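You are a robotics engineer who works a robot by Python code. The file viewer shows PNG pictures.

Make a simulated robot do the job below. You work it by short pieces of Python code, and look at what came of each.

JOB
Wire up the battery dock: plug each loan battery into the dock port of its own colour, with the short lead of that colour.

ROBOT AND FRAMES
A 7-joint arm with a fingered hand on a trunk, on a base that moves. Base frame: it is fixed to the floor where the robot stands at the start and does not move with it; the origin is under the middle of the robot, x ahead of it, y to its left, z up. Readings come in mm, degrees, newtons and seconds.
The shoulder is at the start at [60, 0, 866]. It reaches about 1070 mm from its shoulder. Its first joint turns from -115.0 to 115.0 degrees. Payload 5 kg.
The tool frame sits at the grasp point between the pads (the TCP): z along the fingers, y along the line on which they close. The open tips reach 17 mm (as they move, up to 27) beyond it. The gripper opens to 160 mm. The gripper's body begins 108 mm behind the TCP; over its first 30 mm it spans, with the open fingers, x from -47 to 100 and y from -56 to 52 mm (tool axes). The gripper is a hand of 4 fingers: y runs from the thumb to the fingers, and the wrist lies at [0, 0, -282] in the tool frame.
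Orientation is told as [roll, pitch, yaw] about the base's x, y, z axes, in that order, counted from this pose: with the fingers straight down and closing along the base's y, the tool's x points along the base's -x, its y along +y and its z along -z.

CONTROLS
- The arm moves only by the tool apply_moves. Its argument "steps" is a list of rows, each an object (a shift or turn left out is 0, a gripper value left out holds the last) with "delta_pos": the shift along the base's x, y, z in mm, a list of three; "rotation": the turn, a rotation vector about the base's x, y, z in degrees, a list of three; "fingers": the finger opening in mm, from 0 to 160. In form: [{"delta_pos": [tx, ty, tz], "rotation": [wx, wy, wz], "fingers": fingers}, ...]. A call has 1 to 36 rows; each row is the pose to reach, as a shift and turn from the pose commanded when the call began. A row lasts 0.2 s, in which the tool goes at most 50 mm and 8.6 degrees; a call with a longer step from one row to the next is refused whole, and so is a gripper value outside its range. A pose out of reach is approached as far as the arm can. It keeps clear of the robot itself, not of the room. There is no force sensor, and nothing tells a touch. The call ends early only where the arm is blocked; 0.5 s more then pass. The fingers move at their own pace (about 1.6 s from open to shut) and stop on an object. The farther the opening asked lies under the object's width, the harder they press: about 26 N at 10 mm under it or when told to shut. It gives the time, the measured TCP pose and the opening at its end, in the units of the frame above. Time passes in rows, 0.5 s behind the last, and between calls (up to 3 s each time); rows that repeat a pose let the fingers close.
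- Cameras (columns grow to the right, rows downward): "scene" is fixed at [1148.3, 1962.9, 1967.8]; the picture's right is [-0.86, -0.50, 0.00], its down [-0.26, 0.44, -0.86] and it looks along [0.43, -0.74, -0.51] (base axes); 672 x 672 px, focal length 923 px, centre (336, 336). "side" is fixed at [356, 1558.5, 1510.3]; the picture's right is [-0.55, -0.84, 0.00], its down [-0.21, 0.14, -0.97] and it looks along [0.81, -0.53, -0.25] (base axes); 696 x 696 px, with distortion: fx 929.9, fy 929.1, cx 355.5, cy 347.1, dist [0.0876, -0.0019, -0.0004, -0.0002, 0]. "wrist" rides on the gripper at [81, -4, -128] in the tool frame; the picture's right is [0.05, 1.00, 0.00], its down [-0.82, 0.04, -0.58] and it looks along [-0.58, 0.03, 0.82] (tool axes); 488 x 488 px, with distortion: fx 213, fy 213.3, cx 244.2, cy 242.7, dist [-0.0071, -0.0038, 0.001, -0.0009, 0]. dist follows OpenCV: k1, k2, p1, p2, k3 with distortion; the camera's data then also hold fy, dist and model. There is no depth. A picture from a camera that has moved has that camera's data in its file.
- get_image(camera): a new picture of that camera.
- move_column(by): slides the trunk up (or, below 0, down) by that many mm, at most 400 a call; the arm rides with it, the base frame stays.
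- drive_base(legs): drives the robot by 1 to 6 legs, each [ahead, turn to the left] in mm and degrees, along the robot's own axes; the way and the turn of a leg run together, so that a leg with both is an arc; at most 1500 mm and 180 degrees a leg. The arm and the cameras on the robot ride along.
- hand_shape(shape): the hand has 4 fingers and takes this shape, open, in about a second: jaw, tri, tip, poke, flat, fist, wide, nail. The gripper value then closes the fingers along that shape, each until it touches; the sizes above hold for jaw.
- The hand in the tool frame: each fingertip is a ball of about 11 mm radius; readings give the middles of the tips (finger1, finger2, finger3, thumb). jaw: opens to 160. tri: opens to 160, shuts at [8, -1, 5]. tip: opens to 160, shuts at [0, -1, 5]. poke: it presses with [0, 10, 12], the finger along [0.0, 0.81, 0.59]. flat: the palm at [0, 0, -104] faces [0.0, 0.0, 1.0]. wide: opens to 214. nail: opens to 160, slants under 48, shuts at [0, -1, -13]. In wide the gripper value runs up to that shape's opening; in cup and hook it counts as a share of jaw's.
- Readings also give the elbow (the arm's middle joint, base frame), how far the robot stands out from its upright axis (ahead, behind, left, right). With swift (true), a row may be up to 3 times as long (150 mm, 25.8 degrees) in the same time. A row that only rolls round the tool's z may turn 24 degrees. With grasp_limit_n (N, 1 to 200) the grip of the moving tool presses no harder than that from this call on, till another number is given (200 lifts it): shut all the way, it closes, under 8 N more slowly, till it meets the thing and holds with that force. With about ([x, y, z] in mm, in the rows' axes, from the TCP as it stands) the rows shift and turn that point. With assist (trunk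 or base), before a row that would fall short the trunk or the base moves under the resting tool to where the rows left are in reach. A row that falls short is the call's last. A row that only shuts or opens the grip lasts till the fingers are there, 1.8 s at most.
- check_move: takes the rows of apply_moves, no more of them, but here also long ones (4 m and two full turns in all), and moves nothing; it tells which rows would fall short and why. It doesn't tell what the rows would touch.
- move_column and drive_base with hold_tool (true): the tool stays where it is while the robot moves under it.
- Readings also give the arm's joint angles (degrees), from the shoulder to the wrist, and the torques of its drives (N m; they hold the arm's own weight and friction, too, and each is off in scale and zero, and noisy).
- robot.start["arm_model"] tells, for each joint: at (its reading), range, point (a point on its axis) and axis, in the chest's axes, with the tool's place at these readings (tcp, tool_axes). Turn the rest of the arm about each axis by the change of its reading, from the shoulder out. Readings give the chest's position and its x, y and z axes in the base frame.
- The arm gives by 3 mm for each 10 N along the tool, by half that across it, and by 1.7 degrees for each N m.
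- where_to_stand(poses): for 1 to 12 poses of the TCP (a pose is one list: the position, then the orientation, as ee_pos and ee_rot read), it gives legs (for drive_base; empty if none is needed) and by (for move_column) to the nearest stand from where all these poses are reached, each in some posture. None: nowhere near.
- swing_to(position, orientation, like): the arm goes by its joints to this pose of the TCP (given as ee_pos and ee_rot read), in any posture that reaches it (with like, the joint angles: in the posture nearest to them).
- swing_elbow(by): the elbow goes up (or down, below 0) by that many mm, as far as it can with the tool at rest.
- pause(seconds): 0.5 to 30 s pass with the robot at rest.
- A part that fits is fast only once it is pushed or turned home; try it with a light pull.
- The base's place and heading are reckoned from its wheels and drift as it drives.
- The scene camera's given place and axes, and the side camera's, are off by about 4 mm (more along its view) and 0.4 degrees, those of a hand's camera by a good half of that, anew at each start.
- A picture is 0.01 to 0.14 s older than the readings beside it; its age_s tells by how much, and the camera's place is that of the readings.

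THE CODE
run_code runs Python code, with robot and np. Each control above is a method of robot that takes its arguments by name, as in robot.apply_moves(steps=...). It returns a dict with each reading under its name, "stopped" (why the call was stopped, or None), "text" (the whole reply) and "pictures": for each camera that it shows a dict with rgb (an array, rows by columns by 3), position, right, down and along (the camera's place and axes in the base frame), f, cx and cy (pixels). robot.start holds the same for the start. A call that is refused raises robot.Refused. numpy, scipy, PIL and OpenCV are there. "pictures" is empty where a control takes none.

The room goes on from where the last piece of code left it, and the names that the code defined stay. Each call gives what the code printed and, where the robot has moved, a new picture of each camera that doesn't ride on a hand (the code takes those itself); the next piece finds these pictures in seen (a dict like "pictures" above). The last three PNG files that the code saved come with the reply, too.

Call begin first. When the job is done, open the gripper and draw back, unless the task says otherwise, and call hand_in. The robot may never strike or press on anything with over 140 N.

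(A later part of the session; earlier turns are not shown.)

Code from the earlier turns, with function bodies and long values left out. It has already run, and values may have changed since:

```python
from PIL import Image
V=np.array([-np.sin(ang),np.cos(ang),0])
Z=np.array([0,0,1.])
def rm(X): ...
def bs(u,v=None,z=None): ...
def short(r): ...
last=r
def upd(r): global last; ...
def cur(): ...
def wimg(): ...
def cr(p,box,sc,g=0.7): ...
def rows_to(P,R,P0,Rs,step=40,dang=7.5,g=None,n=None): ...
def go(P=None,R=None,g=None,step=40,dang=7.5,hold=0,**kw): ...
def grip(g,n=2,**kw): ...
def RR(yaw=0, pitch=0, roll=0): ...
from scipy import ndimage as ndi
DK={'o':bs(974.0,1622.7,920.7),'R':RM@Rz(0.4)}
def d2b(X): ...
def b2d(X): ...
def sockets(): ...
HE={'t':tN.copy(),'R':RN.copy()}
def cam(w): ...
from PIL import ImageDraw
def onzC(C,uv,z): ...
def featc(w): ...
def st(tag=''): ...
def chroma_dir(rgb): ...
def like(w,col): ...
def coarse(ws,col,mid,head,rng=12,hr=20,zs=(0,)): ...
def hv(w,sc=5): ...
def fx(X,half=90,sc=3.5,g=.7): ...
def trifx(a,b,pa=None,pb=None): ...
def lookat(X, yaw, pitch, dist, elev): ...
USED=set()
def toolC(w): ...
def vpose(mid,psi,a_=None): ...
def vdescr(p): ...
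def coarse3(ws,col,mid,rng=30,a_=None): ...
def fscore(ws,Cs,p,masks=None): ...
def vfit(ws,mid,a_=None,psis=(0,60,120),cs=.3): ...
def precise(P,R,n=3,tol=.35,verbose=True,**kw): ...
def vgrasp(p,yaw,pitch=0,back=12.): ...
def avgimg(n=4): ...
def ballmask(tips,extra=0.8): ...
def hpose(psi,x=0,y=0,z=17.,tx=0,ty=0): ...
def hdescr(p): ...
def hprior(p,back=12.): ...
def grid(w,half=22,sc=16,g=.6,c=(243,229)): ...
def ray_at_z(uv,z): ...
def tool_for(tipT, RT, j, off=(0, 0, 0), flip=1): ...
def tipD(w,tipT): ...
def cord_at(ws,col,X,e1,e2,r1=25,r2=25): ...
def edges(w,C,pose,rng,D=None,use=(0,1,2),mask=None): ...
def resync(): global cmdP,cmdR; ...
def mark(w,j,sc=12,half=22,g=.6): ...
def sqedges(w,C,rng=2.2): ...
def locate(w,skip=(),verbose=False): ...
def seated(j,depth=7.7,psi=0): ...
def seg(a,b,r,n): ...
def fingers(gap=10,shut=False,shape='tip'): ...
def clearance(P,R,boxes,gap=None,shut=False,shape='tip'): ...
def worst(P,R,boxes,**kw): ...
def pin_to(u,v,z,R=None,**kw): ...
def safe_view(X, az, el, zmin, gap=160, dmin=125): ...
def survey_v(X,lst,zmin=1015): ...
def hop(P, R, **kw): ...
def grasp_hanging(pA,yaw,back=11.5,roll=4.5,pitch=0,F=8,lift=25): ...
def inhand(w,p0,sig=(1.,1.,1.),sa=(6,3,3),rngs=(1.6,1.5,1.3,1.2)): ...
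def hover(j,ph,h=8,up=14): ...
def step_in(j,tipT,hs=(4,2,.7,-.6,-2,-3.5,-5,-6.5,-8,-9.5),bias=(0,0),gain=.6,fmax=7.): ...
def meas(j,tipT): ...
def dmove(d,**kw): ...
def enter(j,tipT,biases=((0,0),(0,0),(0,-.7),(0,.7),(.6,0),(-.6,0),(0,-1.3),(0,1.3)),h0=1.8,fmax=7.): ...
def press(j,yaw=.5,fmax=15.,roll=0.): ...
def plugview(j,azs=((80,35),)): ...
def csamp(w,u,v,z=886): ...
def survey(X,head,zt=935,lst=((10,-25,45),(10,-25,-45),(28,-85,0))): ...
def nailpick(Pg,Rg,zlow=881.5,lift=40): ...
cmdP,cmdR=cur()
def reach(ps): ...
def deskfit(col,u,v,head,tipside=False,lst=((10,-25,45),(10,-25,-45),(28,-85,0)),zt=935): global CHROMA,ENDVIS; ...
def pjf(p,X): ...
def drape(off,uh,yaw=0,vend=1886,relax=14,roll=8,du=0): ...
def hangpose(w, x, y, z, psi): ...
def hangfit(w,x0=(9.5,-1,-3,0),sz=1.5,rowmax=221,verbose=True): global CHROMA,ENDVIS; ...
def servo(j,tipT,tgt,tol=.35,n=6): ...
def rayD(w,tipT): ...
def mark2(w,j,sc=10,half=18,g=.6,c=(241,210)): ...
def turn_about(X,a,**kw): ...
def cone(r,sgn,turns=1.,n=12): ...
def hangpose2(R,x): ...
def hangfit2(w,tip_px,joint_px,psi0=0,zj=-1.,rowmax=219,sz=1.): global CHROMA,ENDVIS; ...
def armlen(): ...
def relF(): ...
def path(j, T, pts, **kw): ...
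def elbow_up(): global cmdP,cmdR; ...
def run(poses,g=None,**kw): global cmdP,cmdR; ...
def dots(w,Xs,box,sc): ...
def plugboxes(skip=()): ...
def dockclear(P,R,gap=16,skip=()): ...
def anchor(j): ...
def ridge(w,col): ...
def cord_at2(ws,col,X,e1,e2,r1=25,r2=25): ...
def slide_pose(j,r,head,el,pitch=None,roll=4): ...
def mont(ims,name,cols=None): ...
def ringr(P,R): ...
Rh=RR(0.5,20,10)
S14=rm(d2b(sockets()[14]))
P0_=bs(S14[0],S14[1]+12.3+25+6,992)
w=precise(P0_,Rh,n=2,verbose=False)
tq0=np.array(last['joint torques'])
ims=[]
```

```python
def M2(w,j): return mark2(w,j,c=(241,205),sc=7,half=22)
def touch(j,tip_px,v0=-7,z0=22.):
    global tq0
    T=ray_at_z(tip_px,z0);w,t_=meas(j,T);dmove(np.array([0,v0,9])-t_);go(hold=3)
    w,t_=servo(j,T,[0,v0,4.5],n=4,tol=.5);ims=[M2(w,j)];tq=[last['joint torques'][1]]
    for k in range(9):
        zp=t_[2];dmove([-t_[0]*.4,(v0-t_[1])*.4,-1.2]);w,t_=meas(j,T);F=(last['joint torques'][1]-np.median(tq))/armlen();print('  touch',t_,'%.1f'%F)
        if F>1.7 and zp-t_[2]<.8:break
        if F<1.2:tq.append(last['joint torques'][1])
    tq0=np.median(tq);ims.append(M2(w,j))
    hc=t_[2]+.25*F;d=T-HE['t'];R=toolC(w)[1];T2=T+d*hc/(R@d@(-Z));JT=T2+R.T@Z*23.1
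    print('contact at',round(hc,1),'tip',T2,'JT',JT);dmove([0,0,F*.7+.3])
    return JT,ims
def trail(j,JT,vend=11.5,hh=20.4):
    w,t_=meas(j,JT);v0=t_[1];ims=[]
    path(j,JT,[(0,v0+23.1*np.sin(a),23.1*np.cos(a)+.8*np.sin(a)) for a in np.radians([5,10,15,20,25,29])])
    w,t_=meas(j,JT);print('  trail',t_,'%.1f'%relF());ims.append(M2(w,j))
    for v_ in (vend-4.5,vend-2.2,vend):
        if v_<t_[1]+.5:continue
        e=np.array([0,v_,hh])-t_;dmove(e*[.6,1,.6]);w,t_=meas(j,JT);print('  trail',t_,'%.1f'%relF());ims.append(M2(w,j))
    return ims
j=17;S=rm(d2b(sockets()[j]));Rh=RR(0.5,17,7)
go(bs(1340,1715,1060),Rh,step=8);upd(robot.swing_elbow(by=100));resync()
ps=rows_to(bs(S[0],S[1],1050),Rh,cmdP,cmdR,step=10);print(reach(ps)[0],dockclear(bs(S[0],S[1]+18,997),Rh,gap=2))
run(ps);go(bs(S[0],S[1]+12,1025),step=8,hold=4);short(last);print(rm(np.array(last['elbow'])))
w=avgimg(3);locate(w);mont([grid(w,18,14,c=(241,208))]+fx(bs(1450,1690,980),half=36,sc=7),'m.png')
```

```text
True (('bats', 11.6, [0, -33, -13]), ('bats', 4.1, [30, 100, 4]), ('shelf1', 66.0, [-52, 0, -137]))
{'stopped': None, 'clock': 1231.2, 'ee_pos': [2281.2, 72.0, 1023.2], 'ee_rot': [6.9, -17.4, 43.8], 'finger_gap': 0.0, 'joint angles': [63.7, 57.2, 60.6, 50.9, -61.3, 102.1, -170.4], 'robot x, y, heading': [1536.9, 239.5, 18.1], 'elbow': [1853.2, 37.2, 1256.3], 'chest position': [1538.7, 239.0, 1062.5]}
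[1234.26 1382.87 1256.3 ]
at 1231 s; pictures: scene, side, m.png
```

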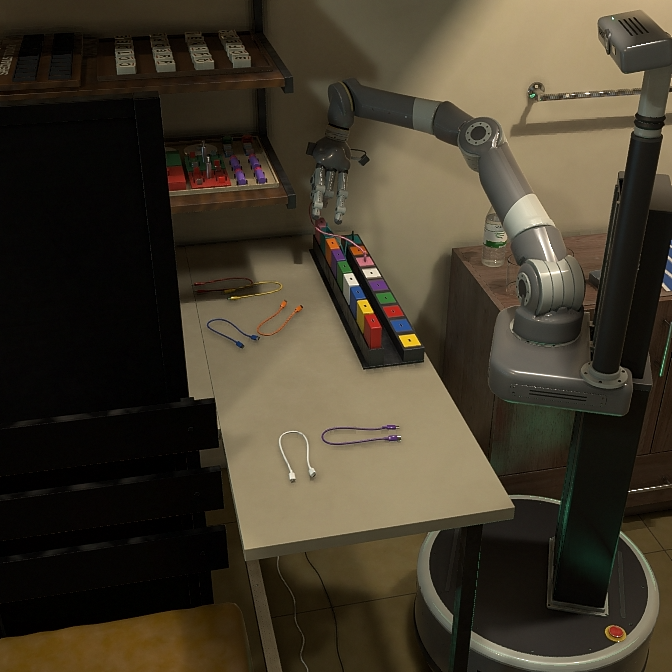

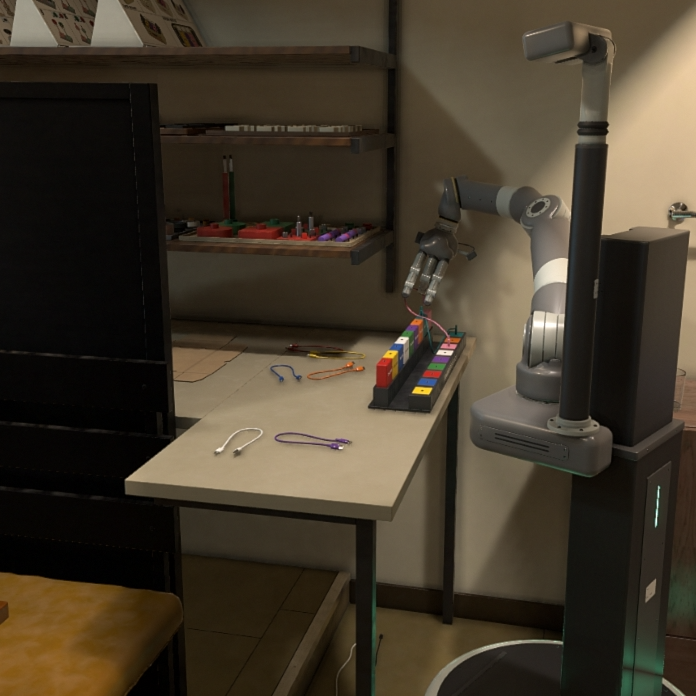

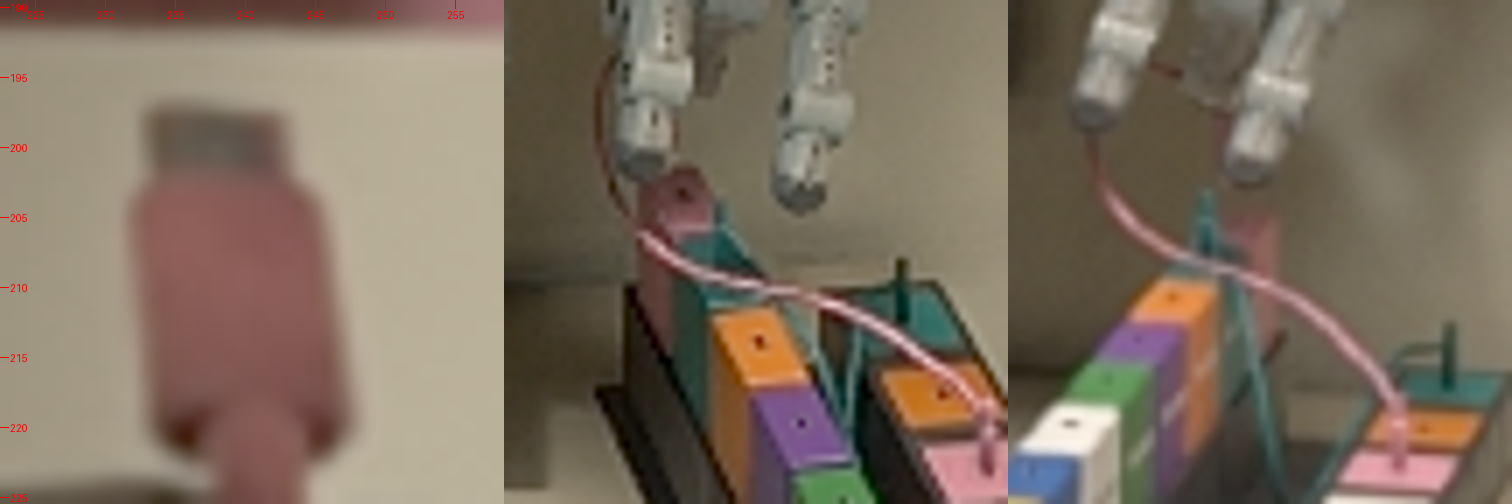

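```python
go(cmdP,RR(-6,17,7),dang=2,hold=2)
JT,ims=touch(j,(237.9,198.1),z0=24)
ims+=trail(j,JT)
mont(ims,'m.png');short(last)
```

```text
touch [-0.1  -6.7   4.48] 0.6
  touch [ 0.03 -6.64  2.86] -0.2
  touch [ 0.14 -6.7   1.66] 0.1
  touch [ 0.37 -6.66  0.42] 0.2
  touch [-0.72 -6.62 -0.29] 0.1
  touch [-0.45 -6.72 -1.33] 1.2
  touch [ 0.35 -7.06 -3.26] 0.1
  touch [-0.2  -8.65 -3.29] 1.6
  touch [-0.58 -8.07 -3.33] 3.3
contact at -2.5 tip [16.62 -4.81 20.94] JT [ 9.78 -2.22 -0.97]
  trail [-0.06  2.08 20.38] -0.9
  trail [-0.56  7.46 20.32] -1.0
  trail [ 0.22  8.6  21.2 ] -0.2
  trail [ 0.09 11.39 20.29] -1.1
{'stopped': None, 'clock': 1247.6, 'ee_pos': [2287.4, 79.6, 1004.3], 'ee_rot': [7.0, -17.4, 37.1], 'finger_gap': 0.0, 'joint angles': [64.8, 56.8, 60.3, 56.0, -58.6, 94.4, -159.3], 'robot x, y, heading': [1536.9, 239.5, 18.1], 'elbow': [1848.8, 37.5, 1258.0], 'chest position': [1538.8, 239.0, 1062.5]}
at 1248 s; pictures: scene, side, m.png
```

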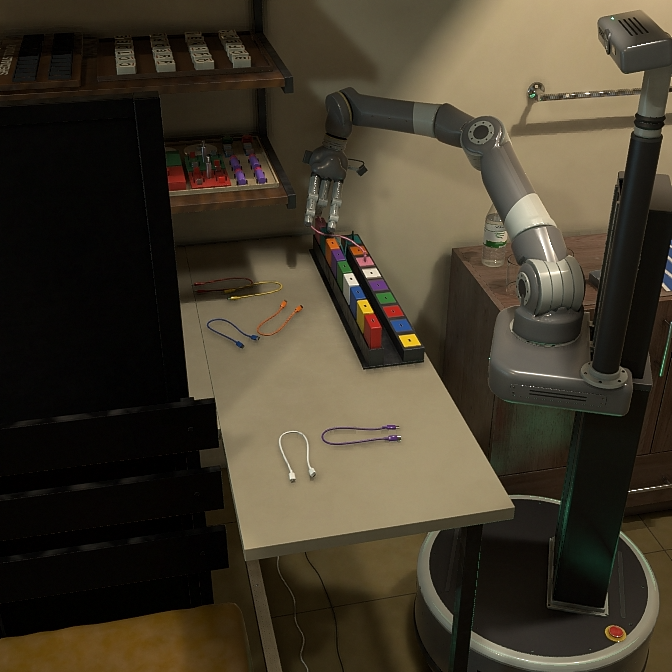

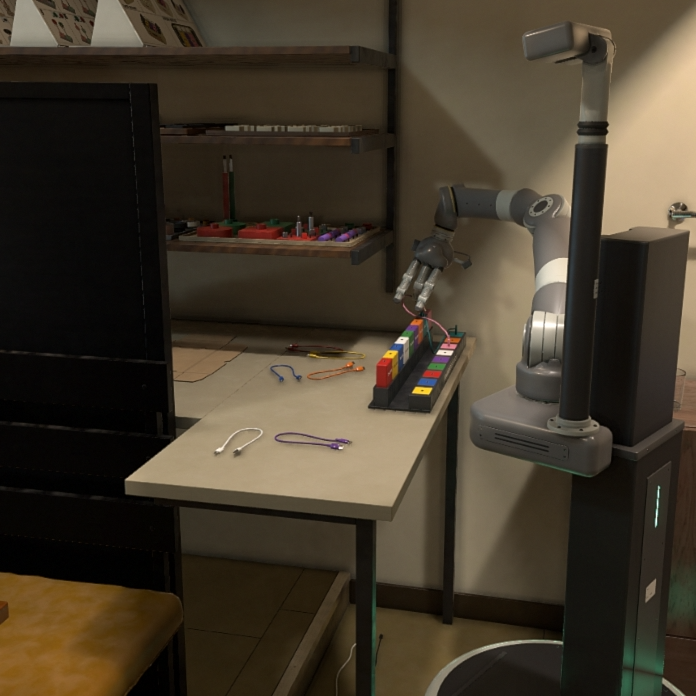

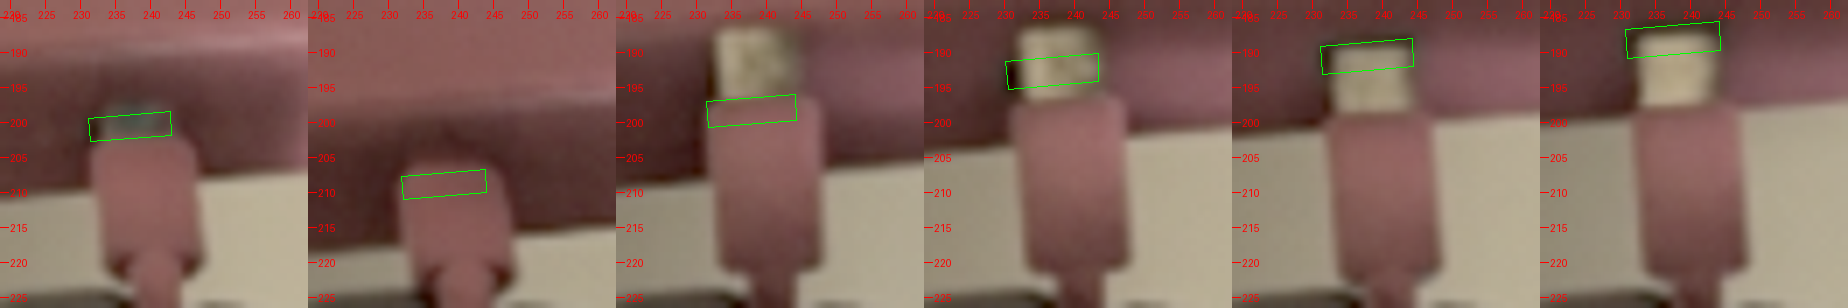

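```python
def upright(j,JT,vc=.5):
    w,t_=meas(j,JT);ims=[]
    for v_,h_ in ((8,20.6),(5.2,20.8),(2.7,20.8),(vc,20.7)):
        if v_>t_[1]-1 and v_>vc:continue
        e=np.array([0,v_,h_])-t_;e[2]=np.clip(e[2],-1.2,1);dmove(e*[.5,.9,.8]);w,t_=meas(j,JT);print('  up',t_,'%.1f'%relF());ims.append(M2(w,j))
        if relF()>6:break
    return ims
def home(j,JT,vc=.5,fmax=10.5,n=14):
    w,t_=meas(j,JT);ims=[]
    for k in range(n):
        e=np.array([0,vc,0])-t_;dmove([e[0]*.45,e[1]*.5,-1.5]);w,t_=meas(j,JT);F=relF();print('  in',t_,'%.1f'%F)
        if k%3==0:ims.append(M2(w,j))
        if F>fmax or t_[2]<10.5 or np.linalg.norm(cur()[0]-cmdP)>12:break
    ims.append(M2(w,j));hb=t_[2]
    for k in range(7):
        dmove([0,0,2.]);w,t_=meas(j,JT)
        if relF()<1.5 or t_[2]>hb+2.3:break
    print('  unloaded',t_,'%.1f'%relF());ims.append(M2(w,j))
    return ims
ims=upright(j,JT);ims+=home(j,JT);mont(ims,'m.png')
```

```text
up [ 0.36  7.93 20.3 ] -0.8
  up [-0.14  5.4  21.52] 0.1
  up [ 0.84  2.94 21.58] 1.0
  up [ 0.48  0.64 21.19] 2.3
  in [ 0.52  1.26 20.93] 3.4
  in [ 0.61  1.07 20.62] 5.3
  in [ 0.52  0.85 20.35] 6.3
  in [ 0.36  0.55 19.67] 8.9
  in [ 0.26  0.38 19.42] 9.4
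STOP None err [ 2.43 -0.98  8.22] 0.6471929453285217 [67.3, 56.8, 62.2, 58.7, -59.6, 92.9, -158.4]
  in [ 0.57  0.16 19.04] 12.1
  unloaded [-1.48  0.21 22.26] -0.3
at 1258 s; pictures: scene, side, m.png
```

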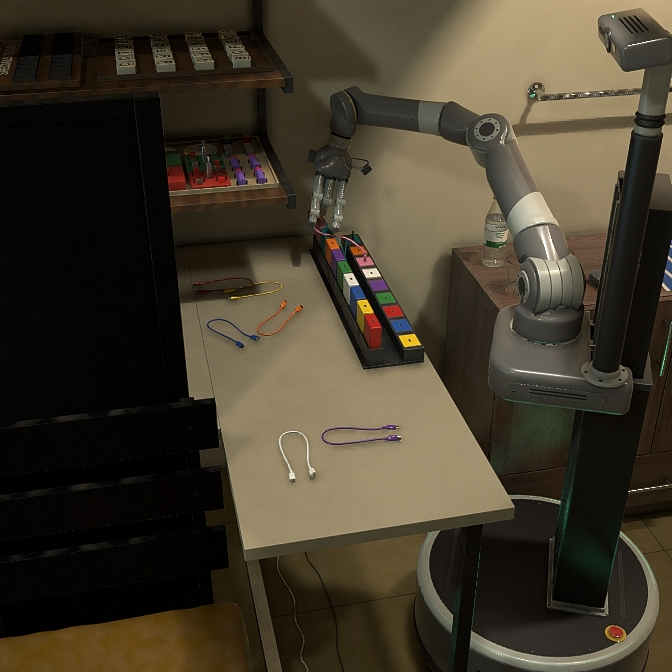

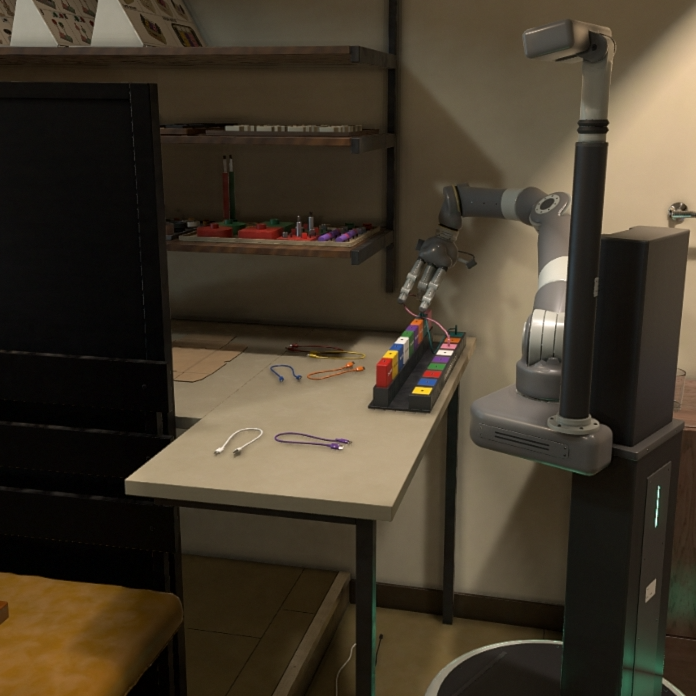

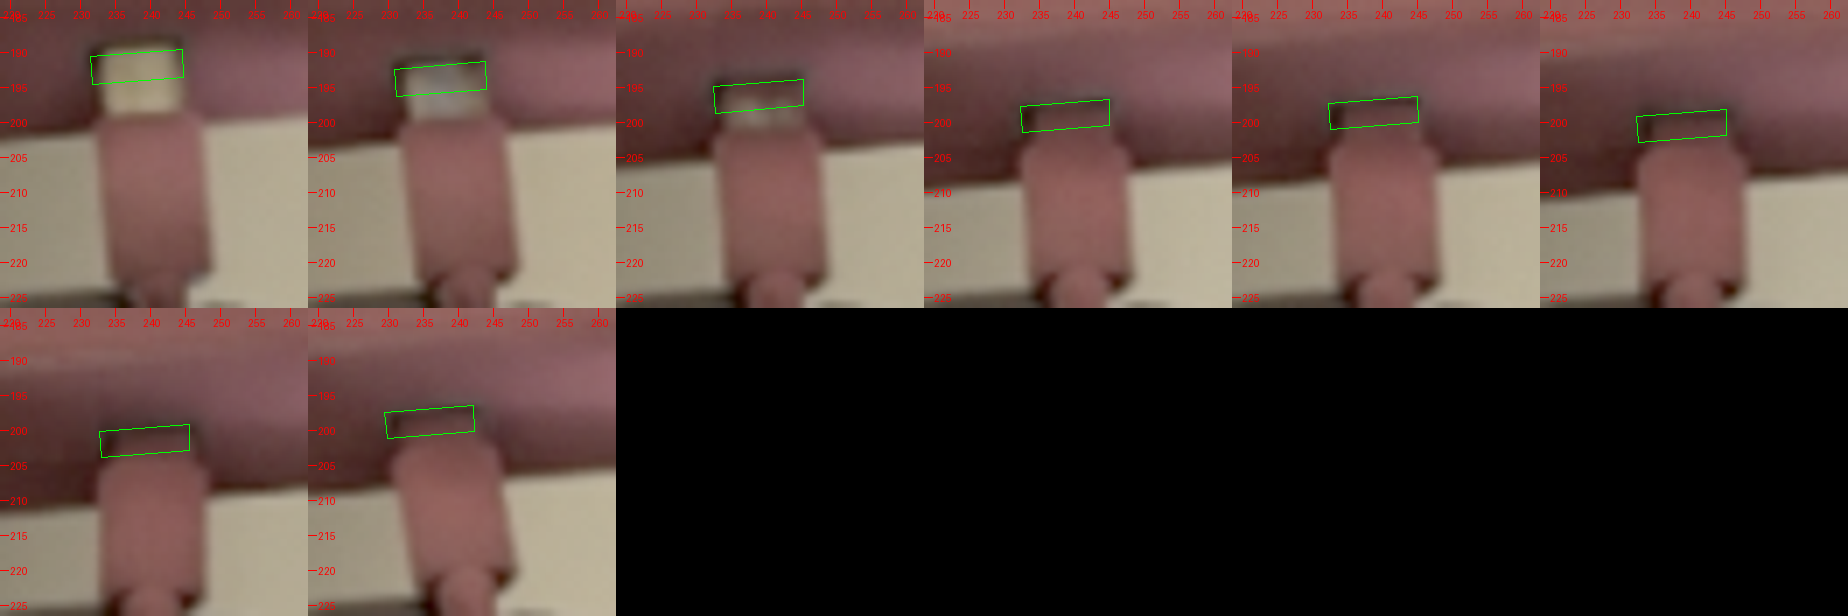

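```python
dmove([1,0,6]);go(hold=3);w=avgimg(2);ims=[grid(w,22,7,c=(241,205))]
JT=ray_at_z((241.3,221.3),1.3);print(JT)
w,t_=servo(j,JT,[0,-8,26.5],n=5,tol=.4);print(t_);tq0=last['joint torques'][1];ims.append(M2(w,j))
dmove([0,0,23-t_[2]]);ims+=trail(j,JT,vend=11)
mont(ims,'m.png');mont([mark2(meas(j,JT)[0],j,c=(240,200),sc=16,half=18)],'m2.png')
```

```text
[ 7.94 -1.67  1.3 ]
[-0.09 -8.03 26.79]
  trail [ 0.16  4.32 20.51] -0.5
  trail [-0.41  6.57 20.67] -0.2
  trail [ 0.59  9.1  20.58] -0.4
  trail [-0.02 10.42 20.34] -0.7
at 1266 s; pictures: scene, side, m.png, m2.png
```

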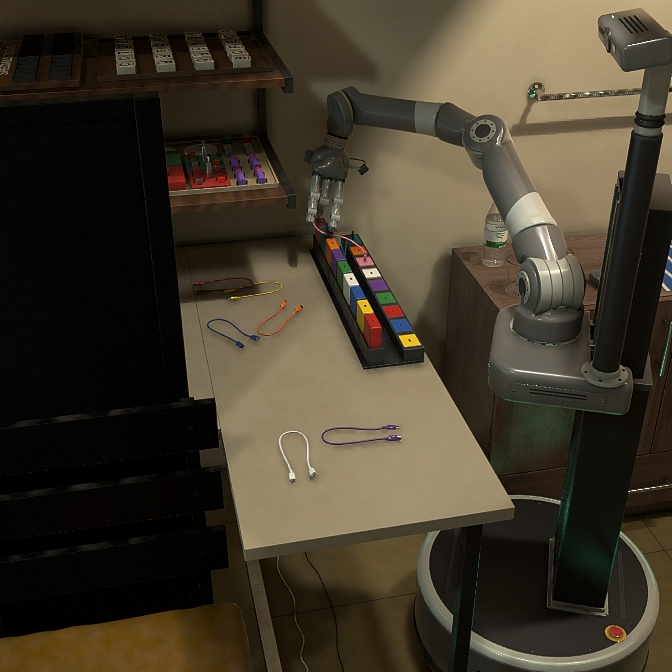

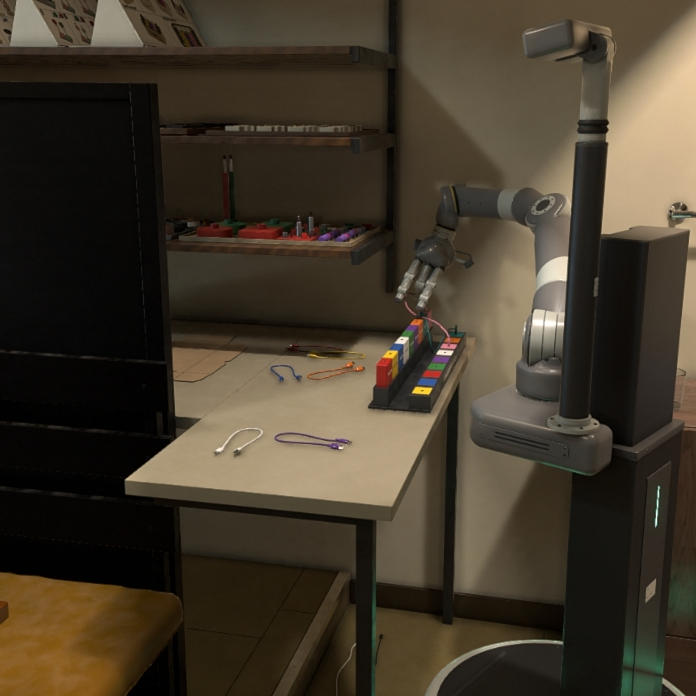

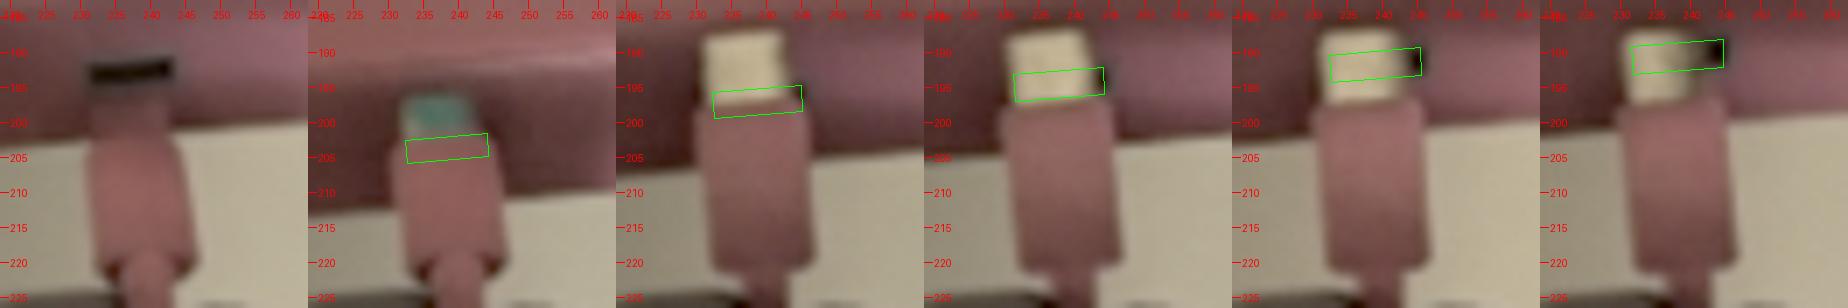

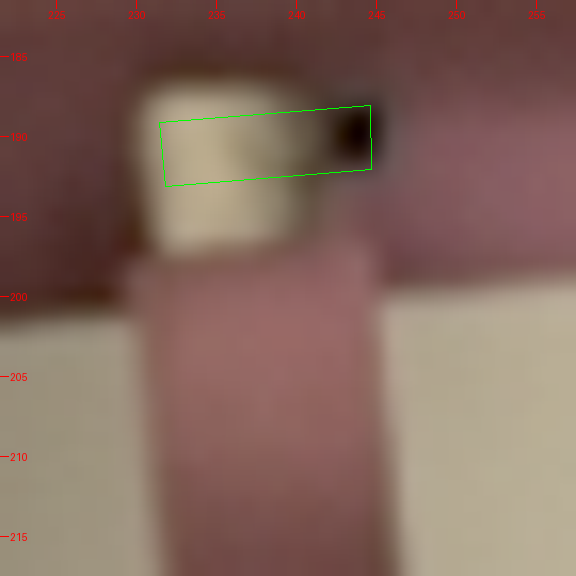

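```python
def axisfit(w,rt,rb,rj=221.,c0=(238.5,240.5),rng=6,verbose=False):
    # rt: tip row, rb: row of the body's front ; returns column of the axis at the tip and at the joint
    a=ndi.gaussian_filter(w['rgb'].astype(float)[175:235,215:270],(.8,.5,0));a=255*(a/255)**.7
    G=np.linalg.norm(np.gradient(a,axis=1),axis=-1);G=np.sqrt(G+1)
    ct,cj=np.meshgrid(np.arange(c0[0]-rng,c0[0]+rng,.1),np.arange(c0[1]-3.5,c0[1]+3.5,.1));best=None
    rows=np.r_[np.linspace(rt+1.2,rb-1.2,5),np.linspace(rb+2,rj-2.5,9)];hw=np.r_[np.linspace(5.35,5.6,5),np.linspace(7.1,7.6,9)];wt=np.r_[[1.2]*5,[1.]*9]
    for s in (.94,.97,1,1.03):
        c=ct[...,None]+(cj-ct)[...,None]*(rows-rt)/(rj-rt);sc=0
        for sg in (-1,1): sc=sc+(ndi.map_coordinates(G,[np.broadcast_to(rows-175,c.shape),c+sg*hw*s-215],order=1)*wt).sum(-1)
        i=np.unravel_index(sc.argmax(),sc.shape)
        if best is None or sc[i]>best[0]:best=(sc[i],ct[i],cj[i],s)
    if verbose:print('axis',np.round(best,2))
    w['ax']=((best[1],rt),(best[2],rj));return best[1],best[2]
def M2(w,j,sc=7):
    im=Image.fromarray(mark2(w,j,c=(241,205),sc=sc,half=22))
    if 'ax' in w:
        d=ImageDraw.Draw(im)
        for c,r in w['ax']:x,y=(c-219+.5)*sc,(r-183+.5)*sc;d.line([(x,y-5),(x,y+5)],fill=(0,0,255))
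    return np.array(im)
def track(j,tilted,zj=1.3,rj=221.3,hangrow=197.5):
    w=wimg();locate(w,skip=(j,));ct,cj=axisfit(w,*((188.,197.5) if tilted else (hangrow,hangrow+5.)))
    J=tipD(w,ray_at_z((cj,rj),zj))-sockets()[j];C=cam(w)
    Tp=b2d(onzC(C,(ct,189.5 if tilted else hangrow+1),d2b(sockets()[j])[2]+(1. if tilted else J[2]-23.1)))-sockets()[j]
    return w,J,Tp
def land_trail(j,v0=-8.,vend=12.3,hh=20.4,**kw):
    global tq0
    for it in range(7):
        w,J,Tp=track(j,False,**kw);e=np.array([-Tp[0],v0-J[1],26.-J[2]])
        if abs(e[0])<.35 and abs(e[1])<.9 and abs(e[2])<1:break
        dmove(e*(.65 if np.linalg.norm(e)<3 else .95))
    tq0=last['joint torques'][1];ims=[M2(w,j)];print('  hang',J,Tp)
    P0=cmdP.copy();pts=[(0,0,23.3-J[2])]+[(-J[0]*k/6,23.1*np.sin(a),23.1*np.cos(a)+.8*np.sin(a)-J[2]) for k,a in enumerate(np.radians([5,10,15,20,25,29]),1)]
    run([(P0+DK['R']@np.array(p_),cmdR) for p_ in pts+pts[-1:]])
    for k in range(6):
        w,J,Tp=track(j,True,**kw);print('  trail',J,'tip u %.2f'%Tp[0])
        if k in(0,2):ims.append(M2(w,j))
        rem=vend-J[1]
        if rem<.8:break
        dv=min(2.6,rem);ut=np.clip(-Tp[0]*(1.6 if rem>3 else 1.),-1.8,1.8)
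        dmove([(ut-J[0])*.8,dv,(hh-J[2])*.6])
    ims.append(M2(w,j));return w,J,Tp,ims
dmove([0,0,8]);go(hold=3)
w,J,Tp,ims=land_trail(j);mont(ims+[mark2(w,j,c=(240,200),sc=8.5,half=18)],'m.png')
```

```text
hang [-0.36 -7.85 25.82] [-0.3  -8.53  2.72]
  trail [ 0.16  3.3  21.18] tip u -0.92
  trail [ 1.08  6.13 21.02] tip u -1.20
  trail [ 1.86  8.65 20.37] tip u -0.32
  trail [ 1.48 10.87 20.31] tip u -0.19
  trail [ 0.64 12.46 20.12] tip u -0.02
at 1277 s; pictures: scene, side, m.png
```

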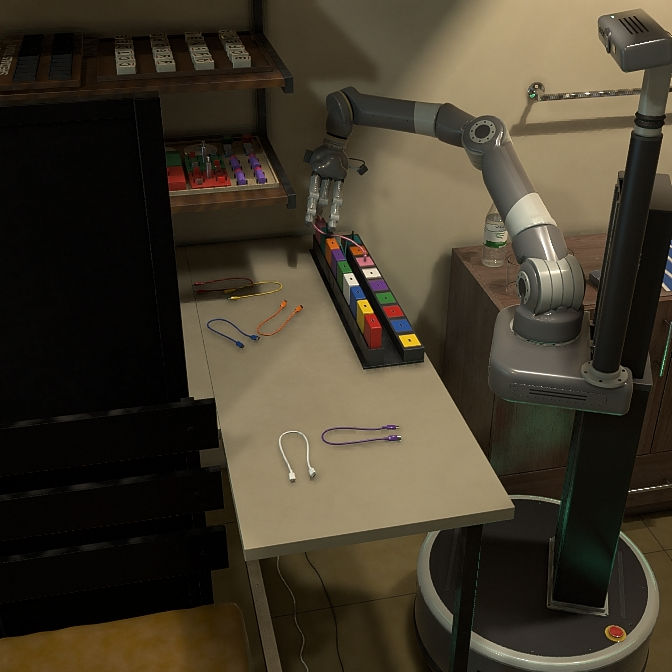

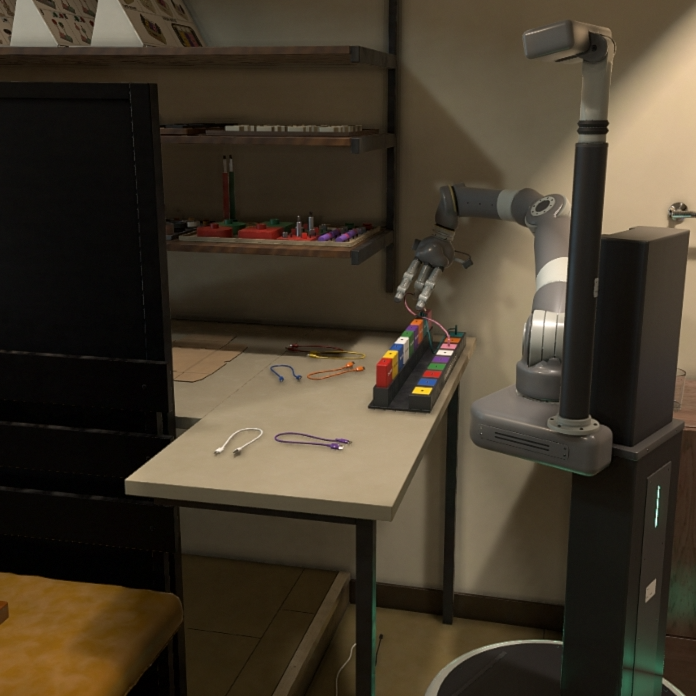

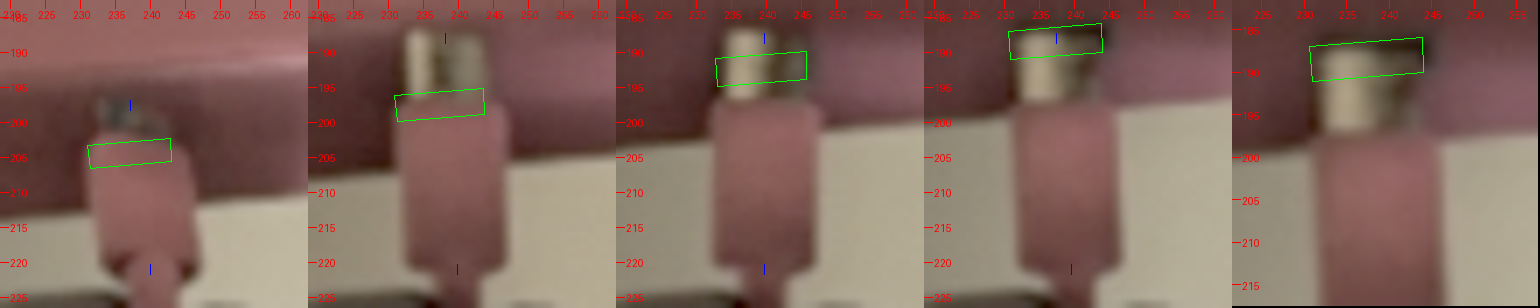

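```python
import inspect
j=17
JT=ray_at_z((239.6,221.3),1.3)
ims=upright(j,JT); ims+=home(j,JT)
mont(ims,'a.png')
```

```text
up [-0.15  9.16 20.29] -0.5
  up [ 0.48  4.97 20.66] -0.4
  up [-0.77  2.7  21.17] -0.7
  up [-1.15  0.78 21.21] -0.5
  in [ 0.35  0.46 20.73] 0.9
  in [ 0.26  0.33 19.9 ] 1.4
  in [ 0.77  0.98 19.64] 2.9
  in [ 0.72  0.65 19.44] 5.8
  in [ 0.16  0.21 19.41] 6.9
  in [ 0.79  0.68 16.73] 6.6
  in [-0.19 -0.06 16.41] 8.0
  in [-0.52 -0.01 13.41] 6.1
  in [-0.15  0.69 13.14] 7.3
  in [-0.55  0.47 12.69] 9.1
  in [-0.07  0.83 12.21] 10.3
STOP None err [1.4  0.34 8.65] 0.672096680494153 [67.5, 56.7, 61.7, 59.5, -58.8, 91.9, -158.1]
  in [ 0.12  0.92 11.94] 11.9
  unloaded [ 0.22  1.26 13.7 ] 1.1
at 1290 s; pictures: scene, side, a.png
```

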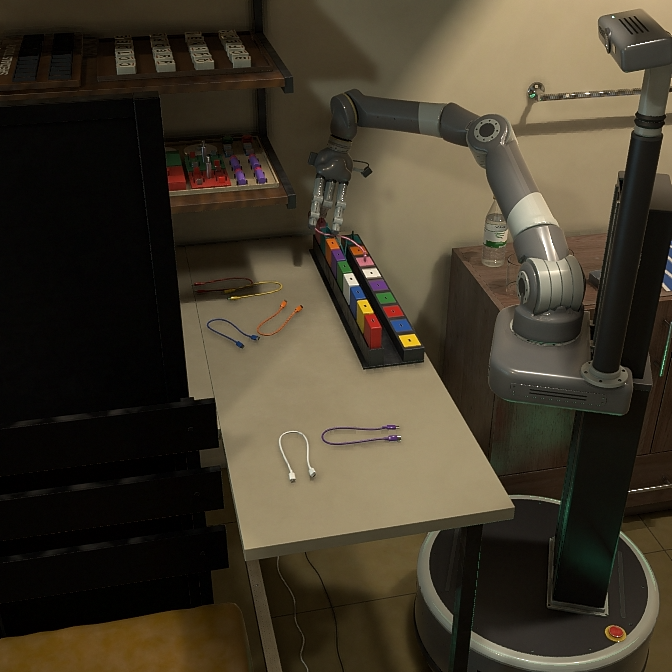

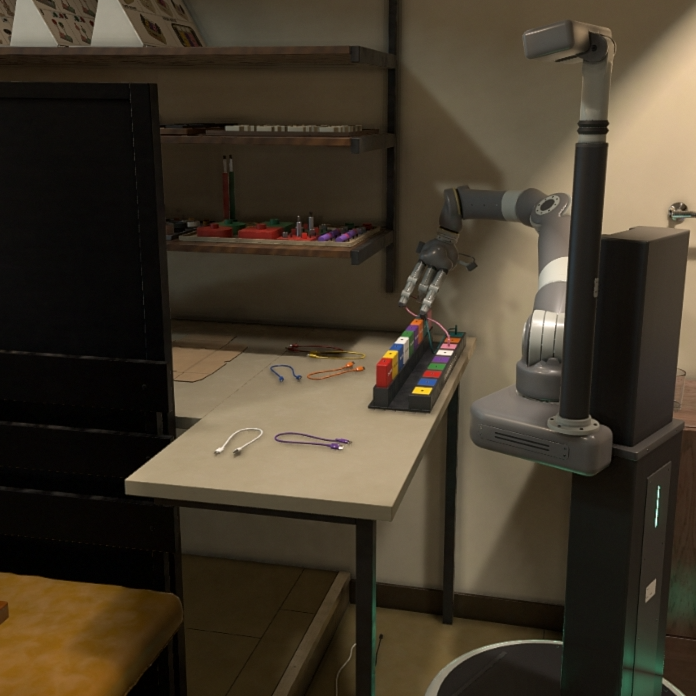

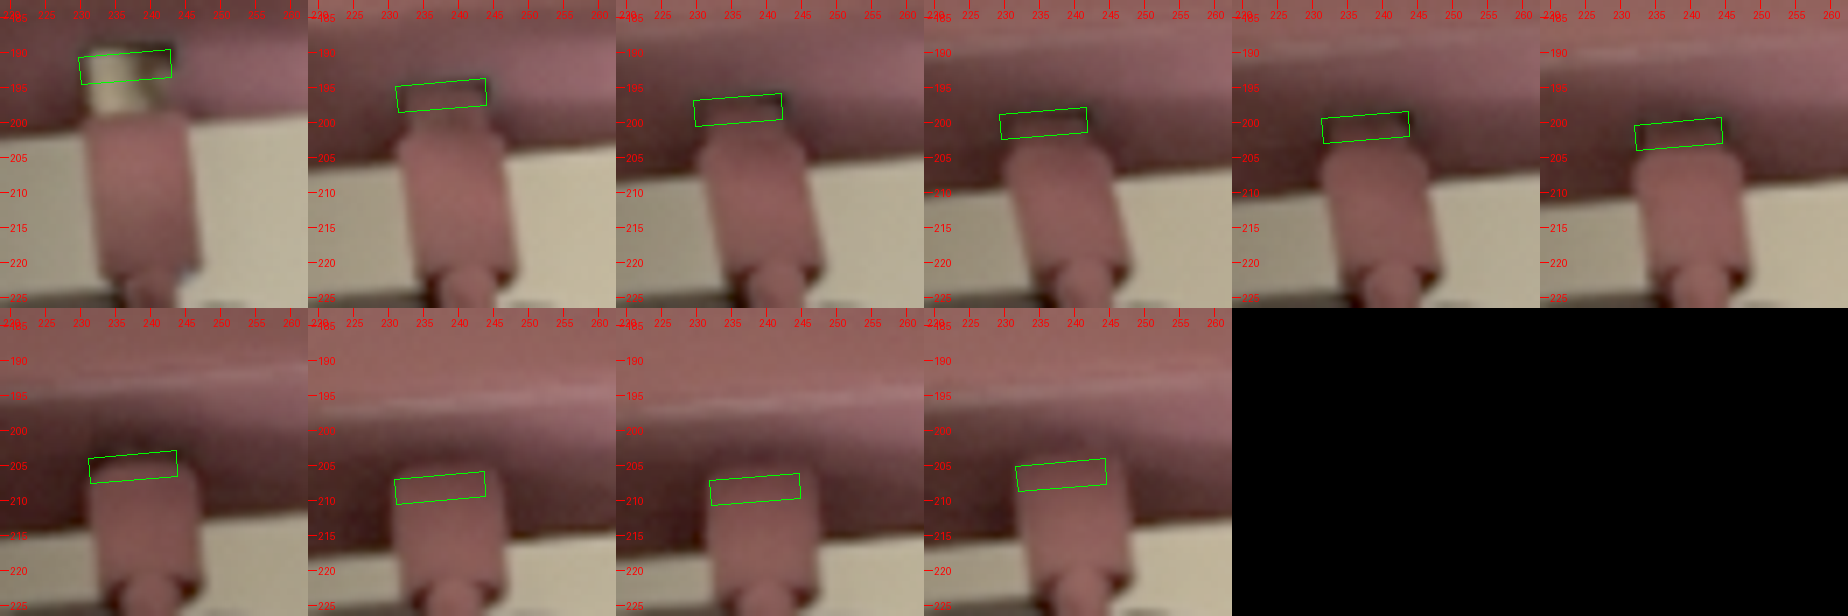

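```python
grip(18,4,grasp_limit_n=200);USED.add(17);resync()
go(cmdP+[0,0,30],step=6)
w=wimg();mont([cr(w,150,120,340,300,4)] if False else [w['rgb']],'a.png')
```

```text
at 1293 s; pictures: scene, side, a.png
```

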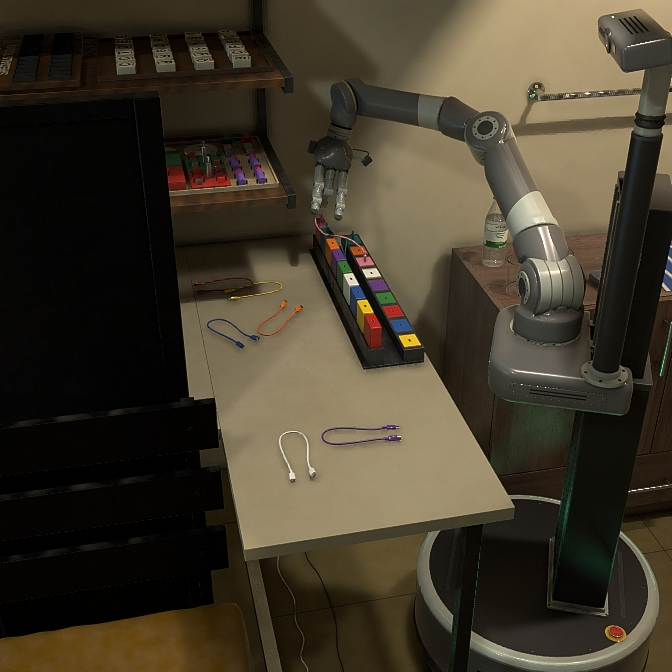

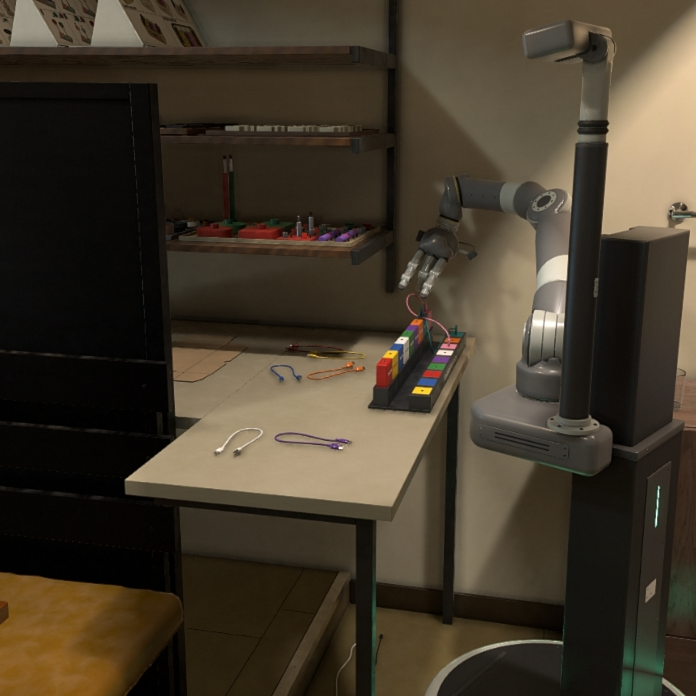

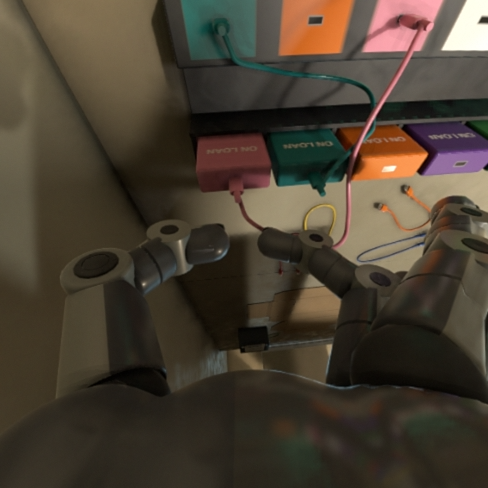

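```python
go(cmdP+Z*15-V*8,step=6)
w=wimg();go(cmdP+Z*15-V*10,step=6);w2=wimg()
s=robot.get_image(camera='side')['pictures']['side']
mont([cr(w['rgb'],(160,20,440,300),2.2),cr(w2['rgb'],(160,20,440,300),2.2),cr(s['rgb'],(360,230,500,370),4.4)],'a.png')
```

```text
at 1296 s; pictures: scene, side, a.png
```

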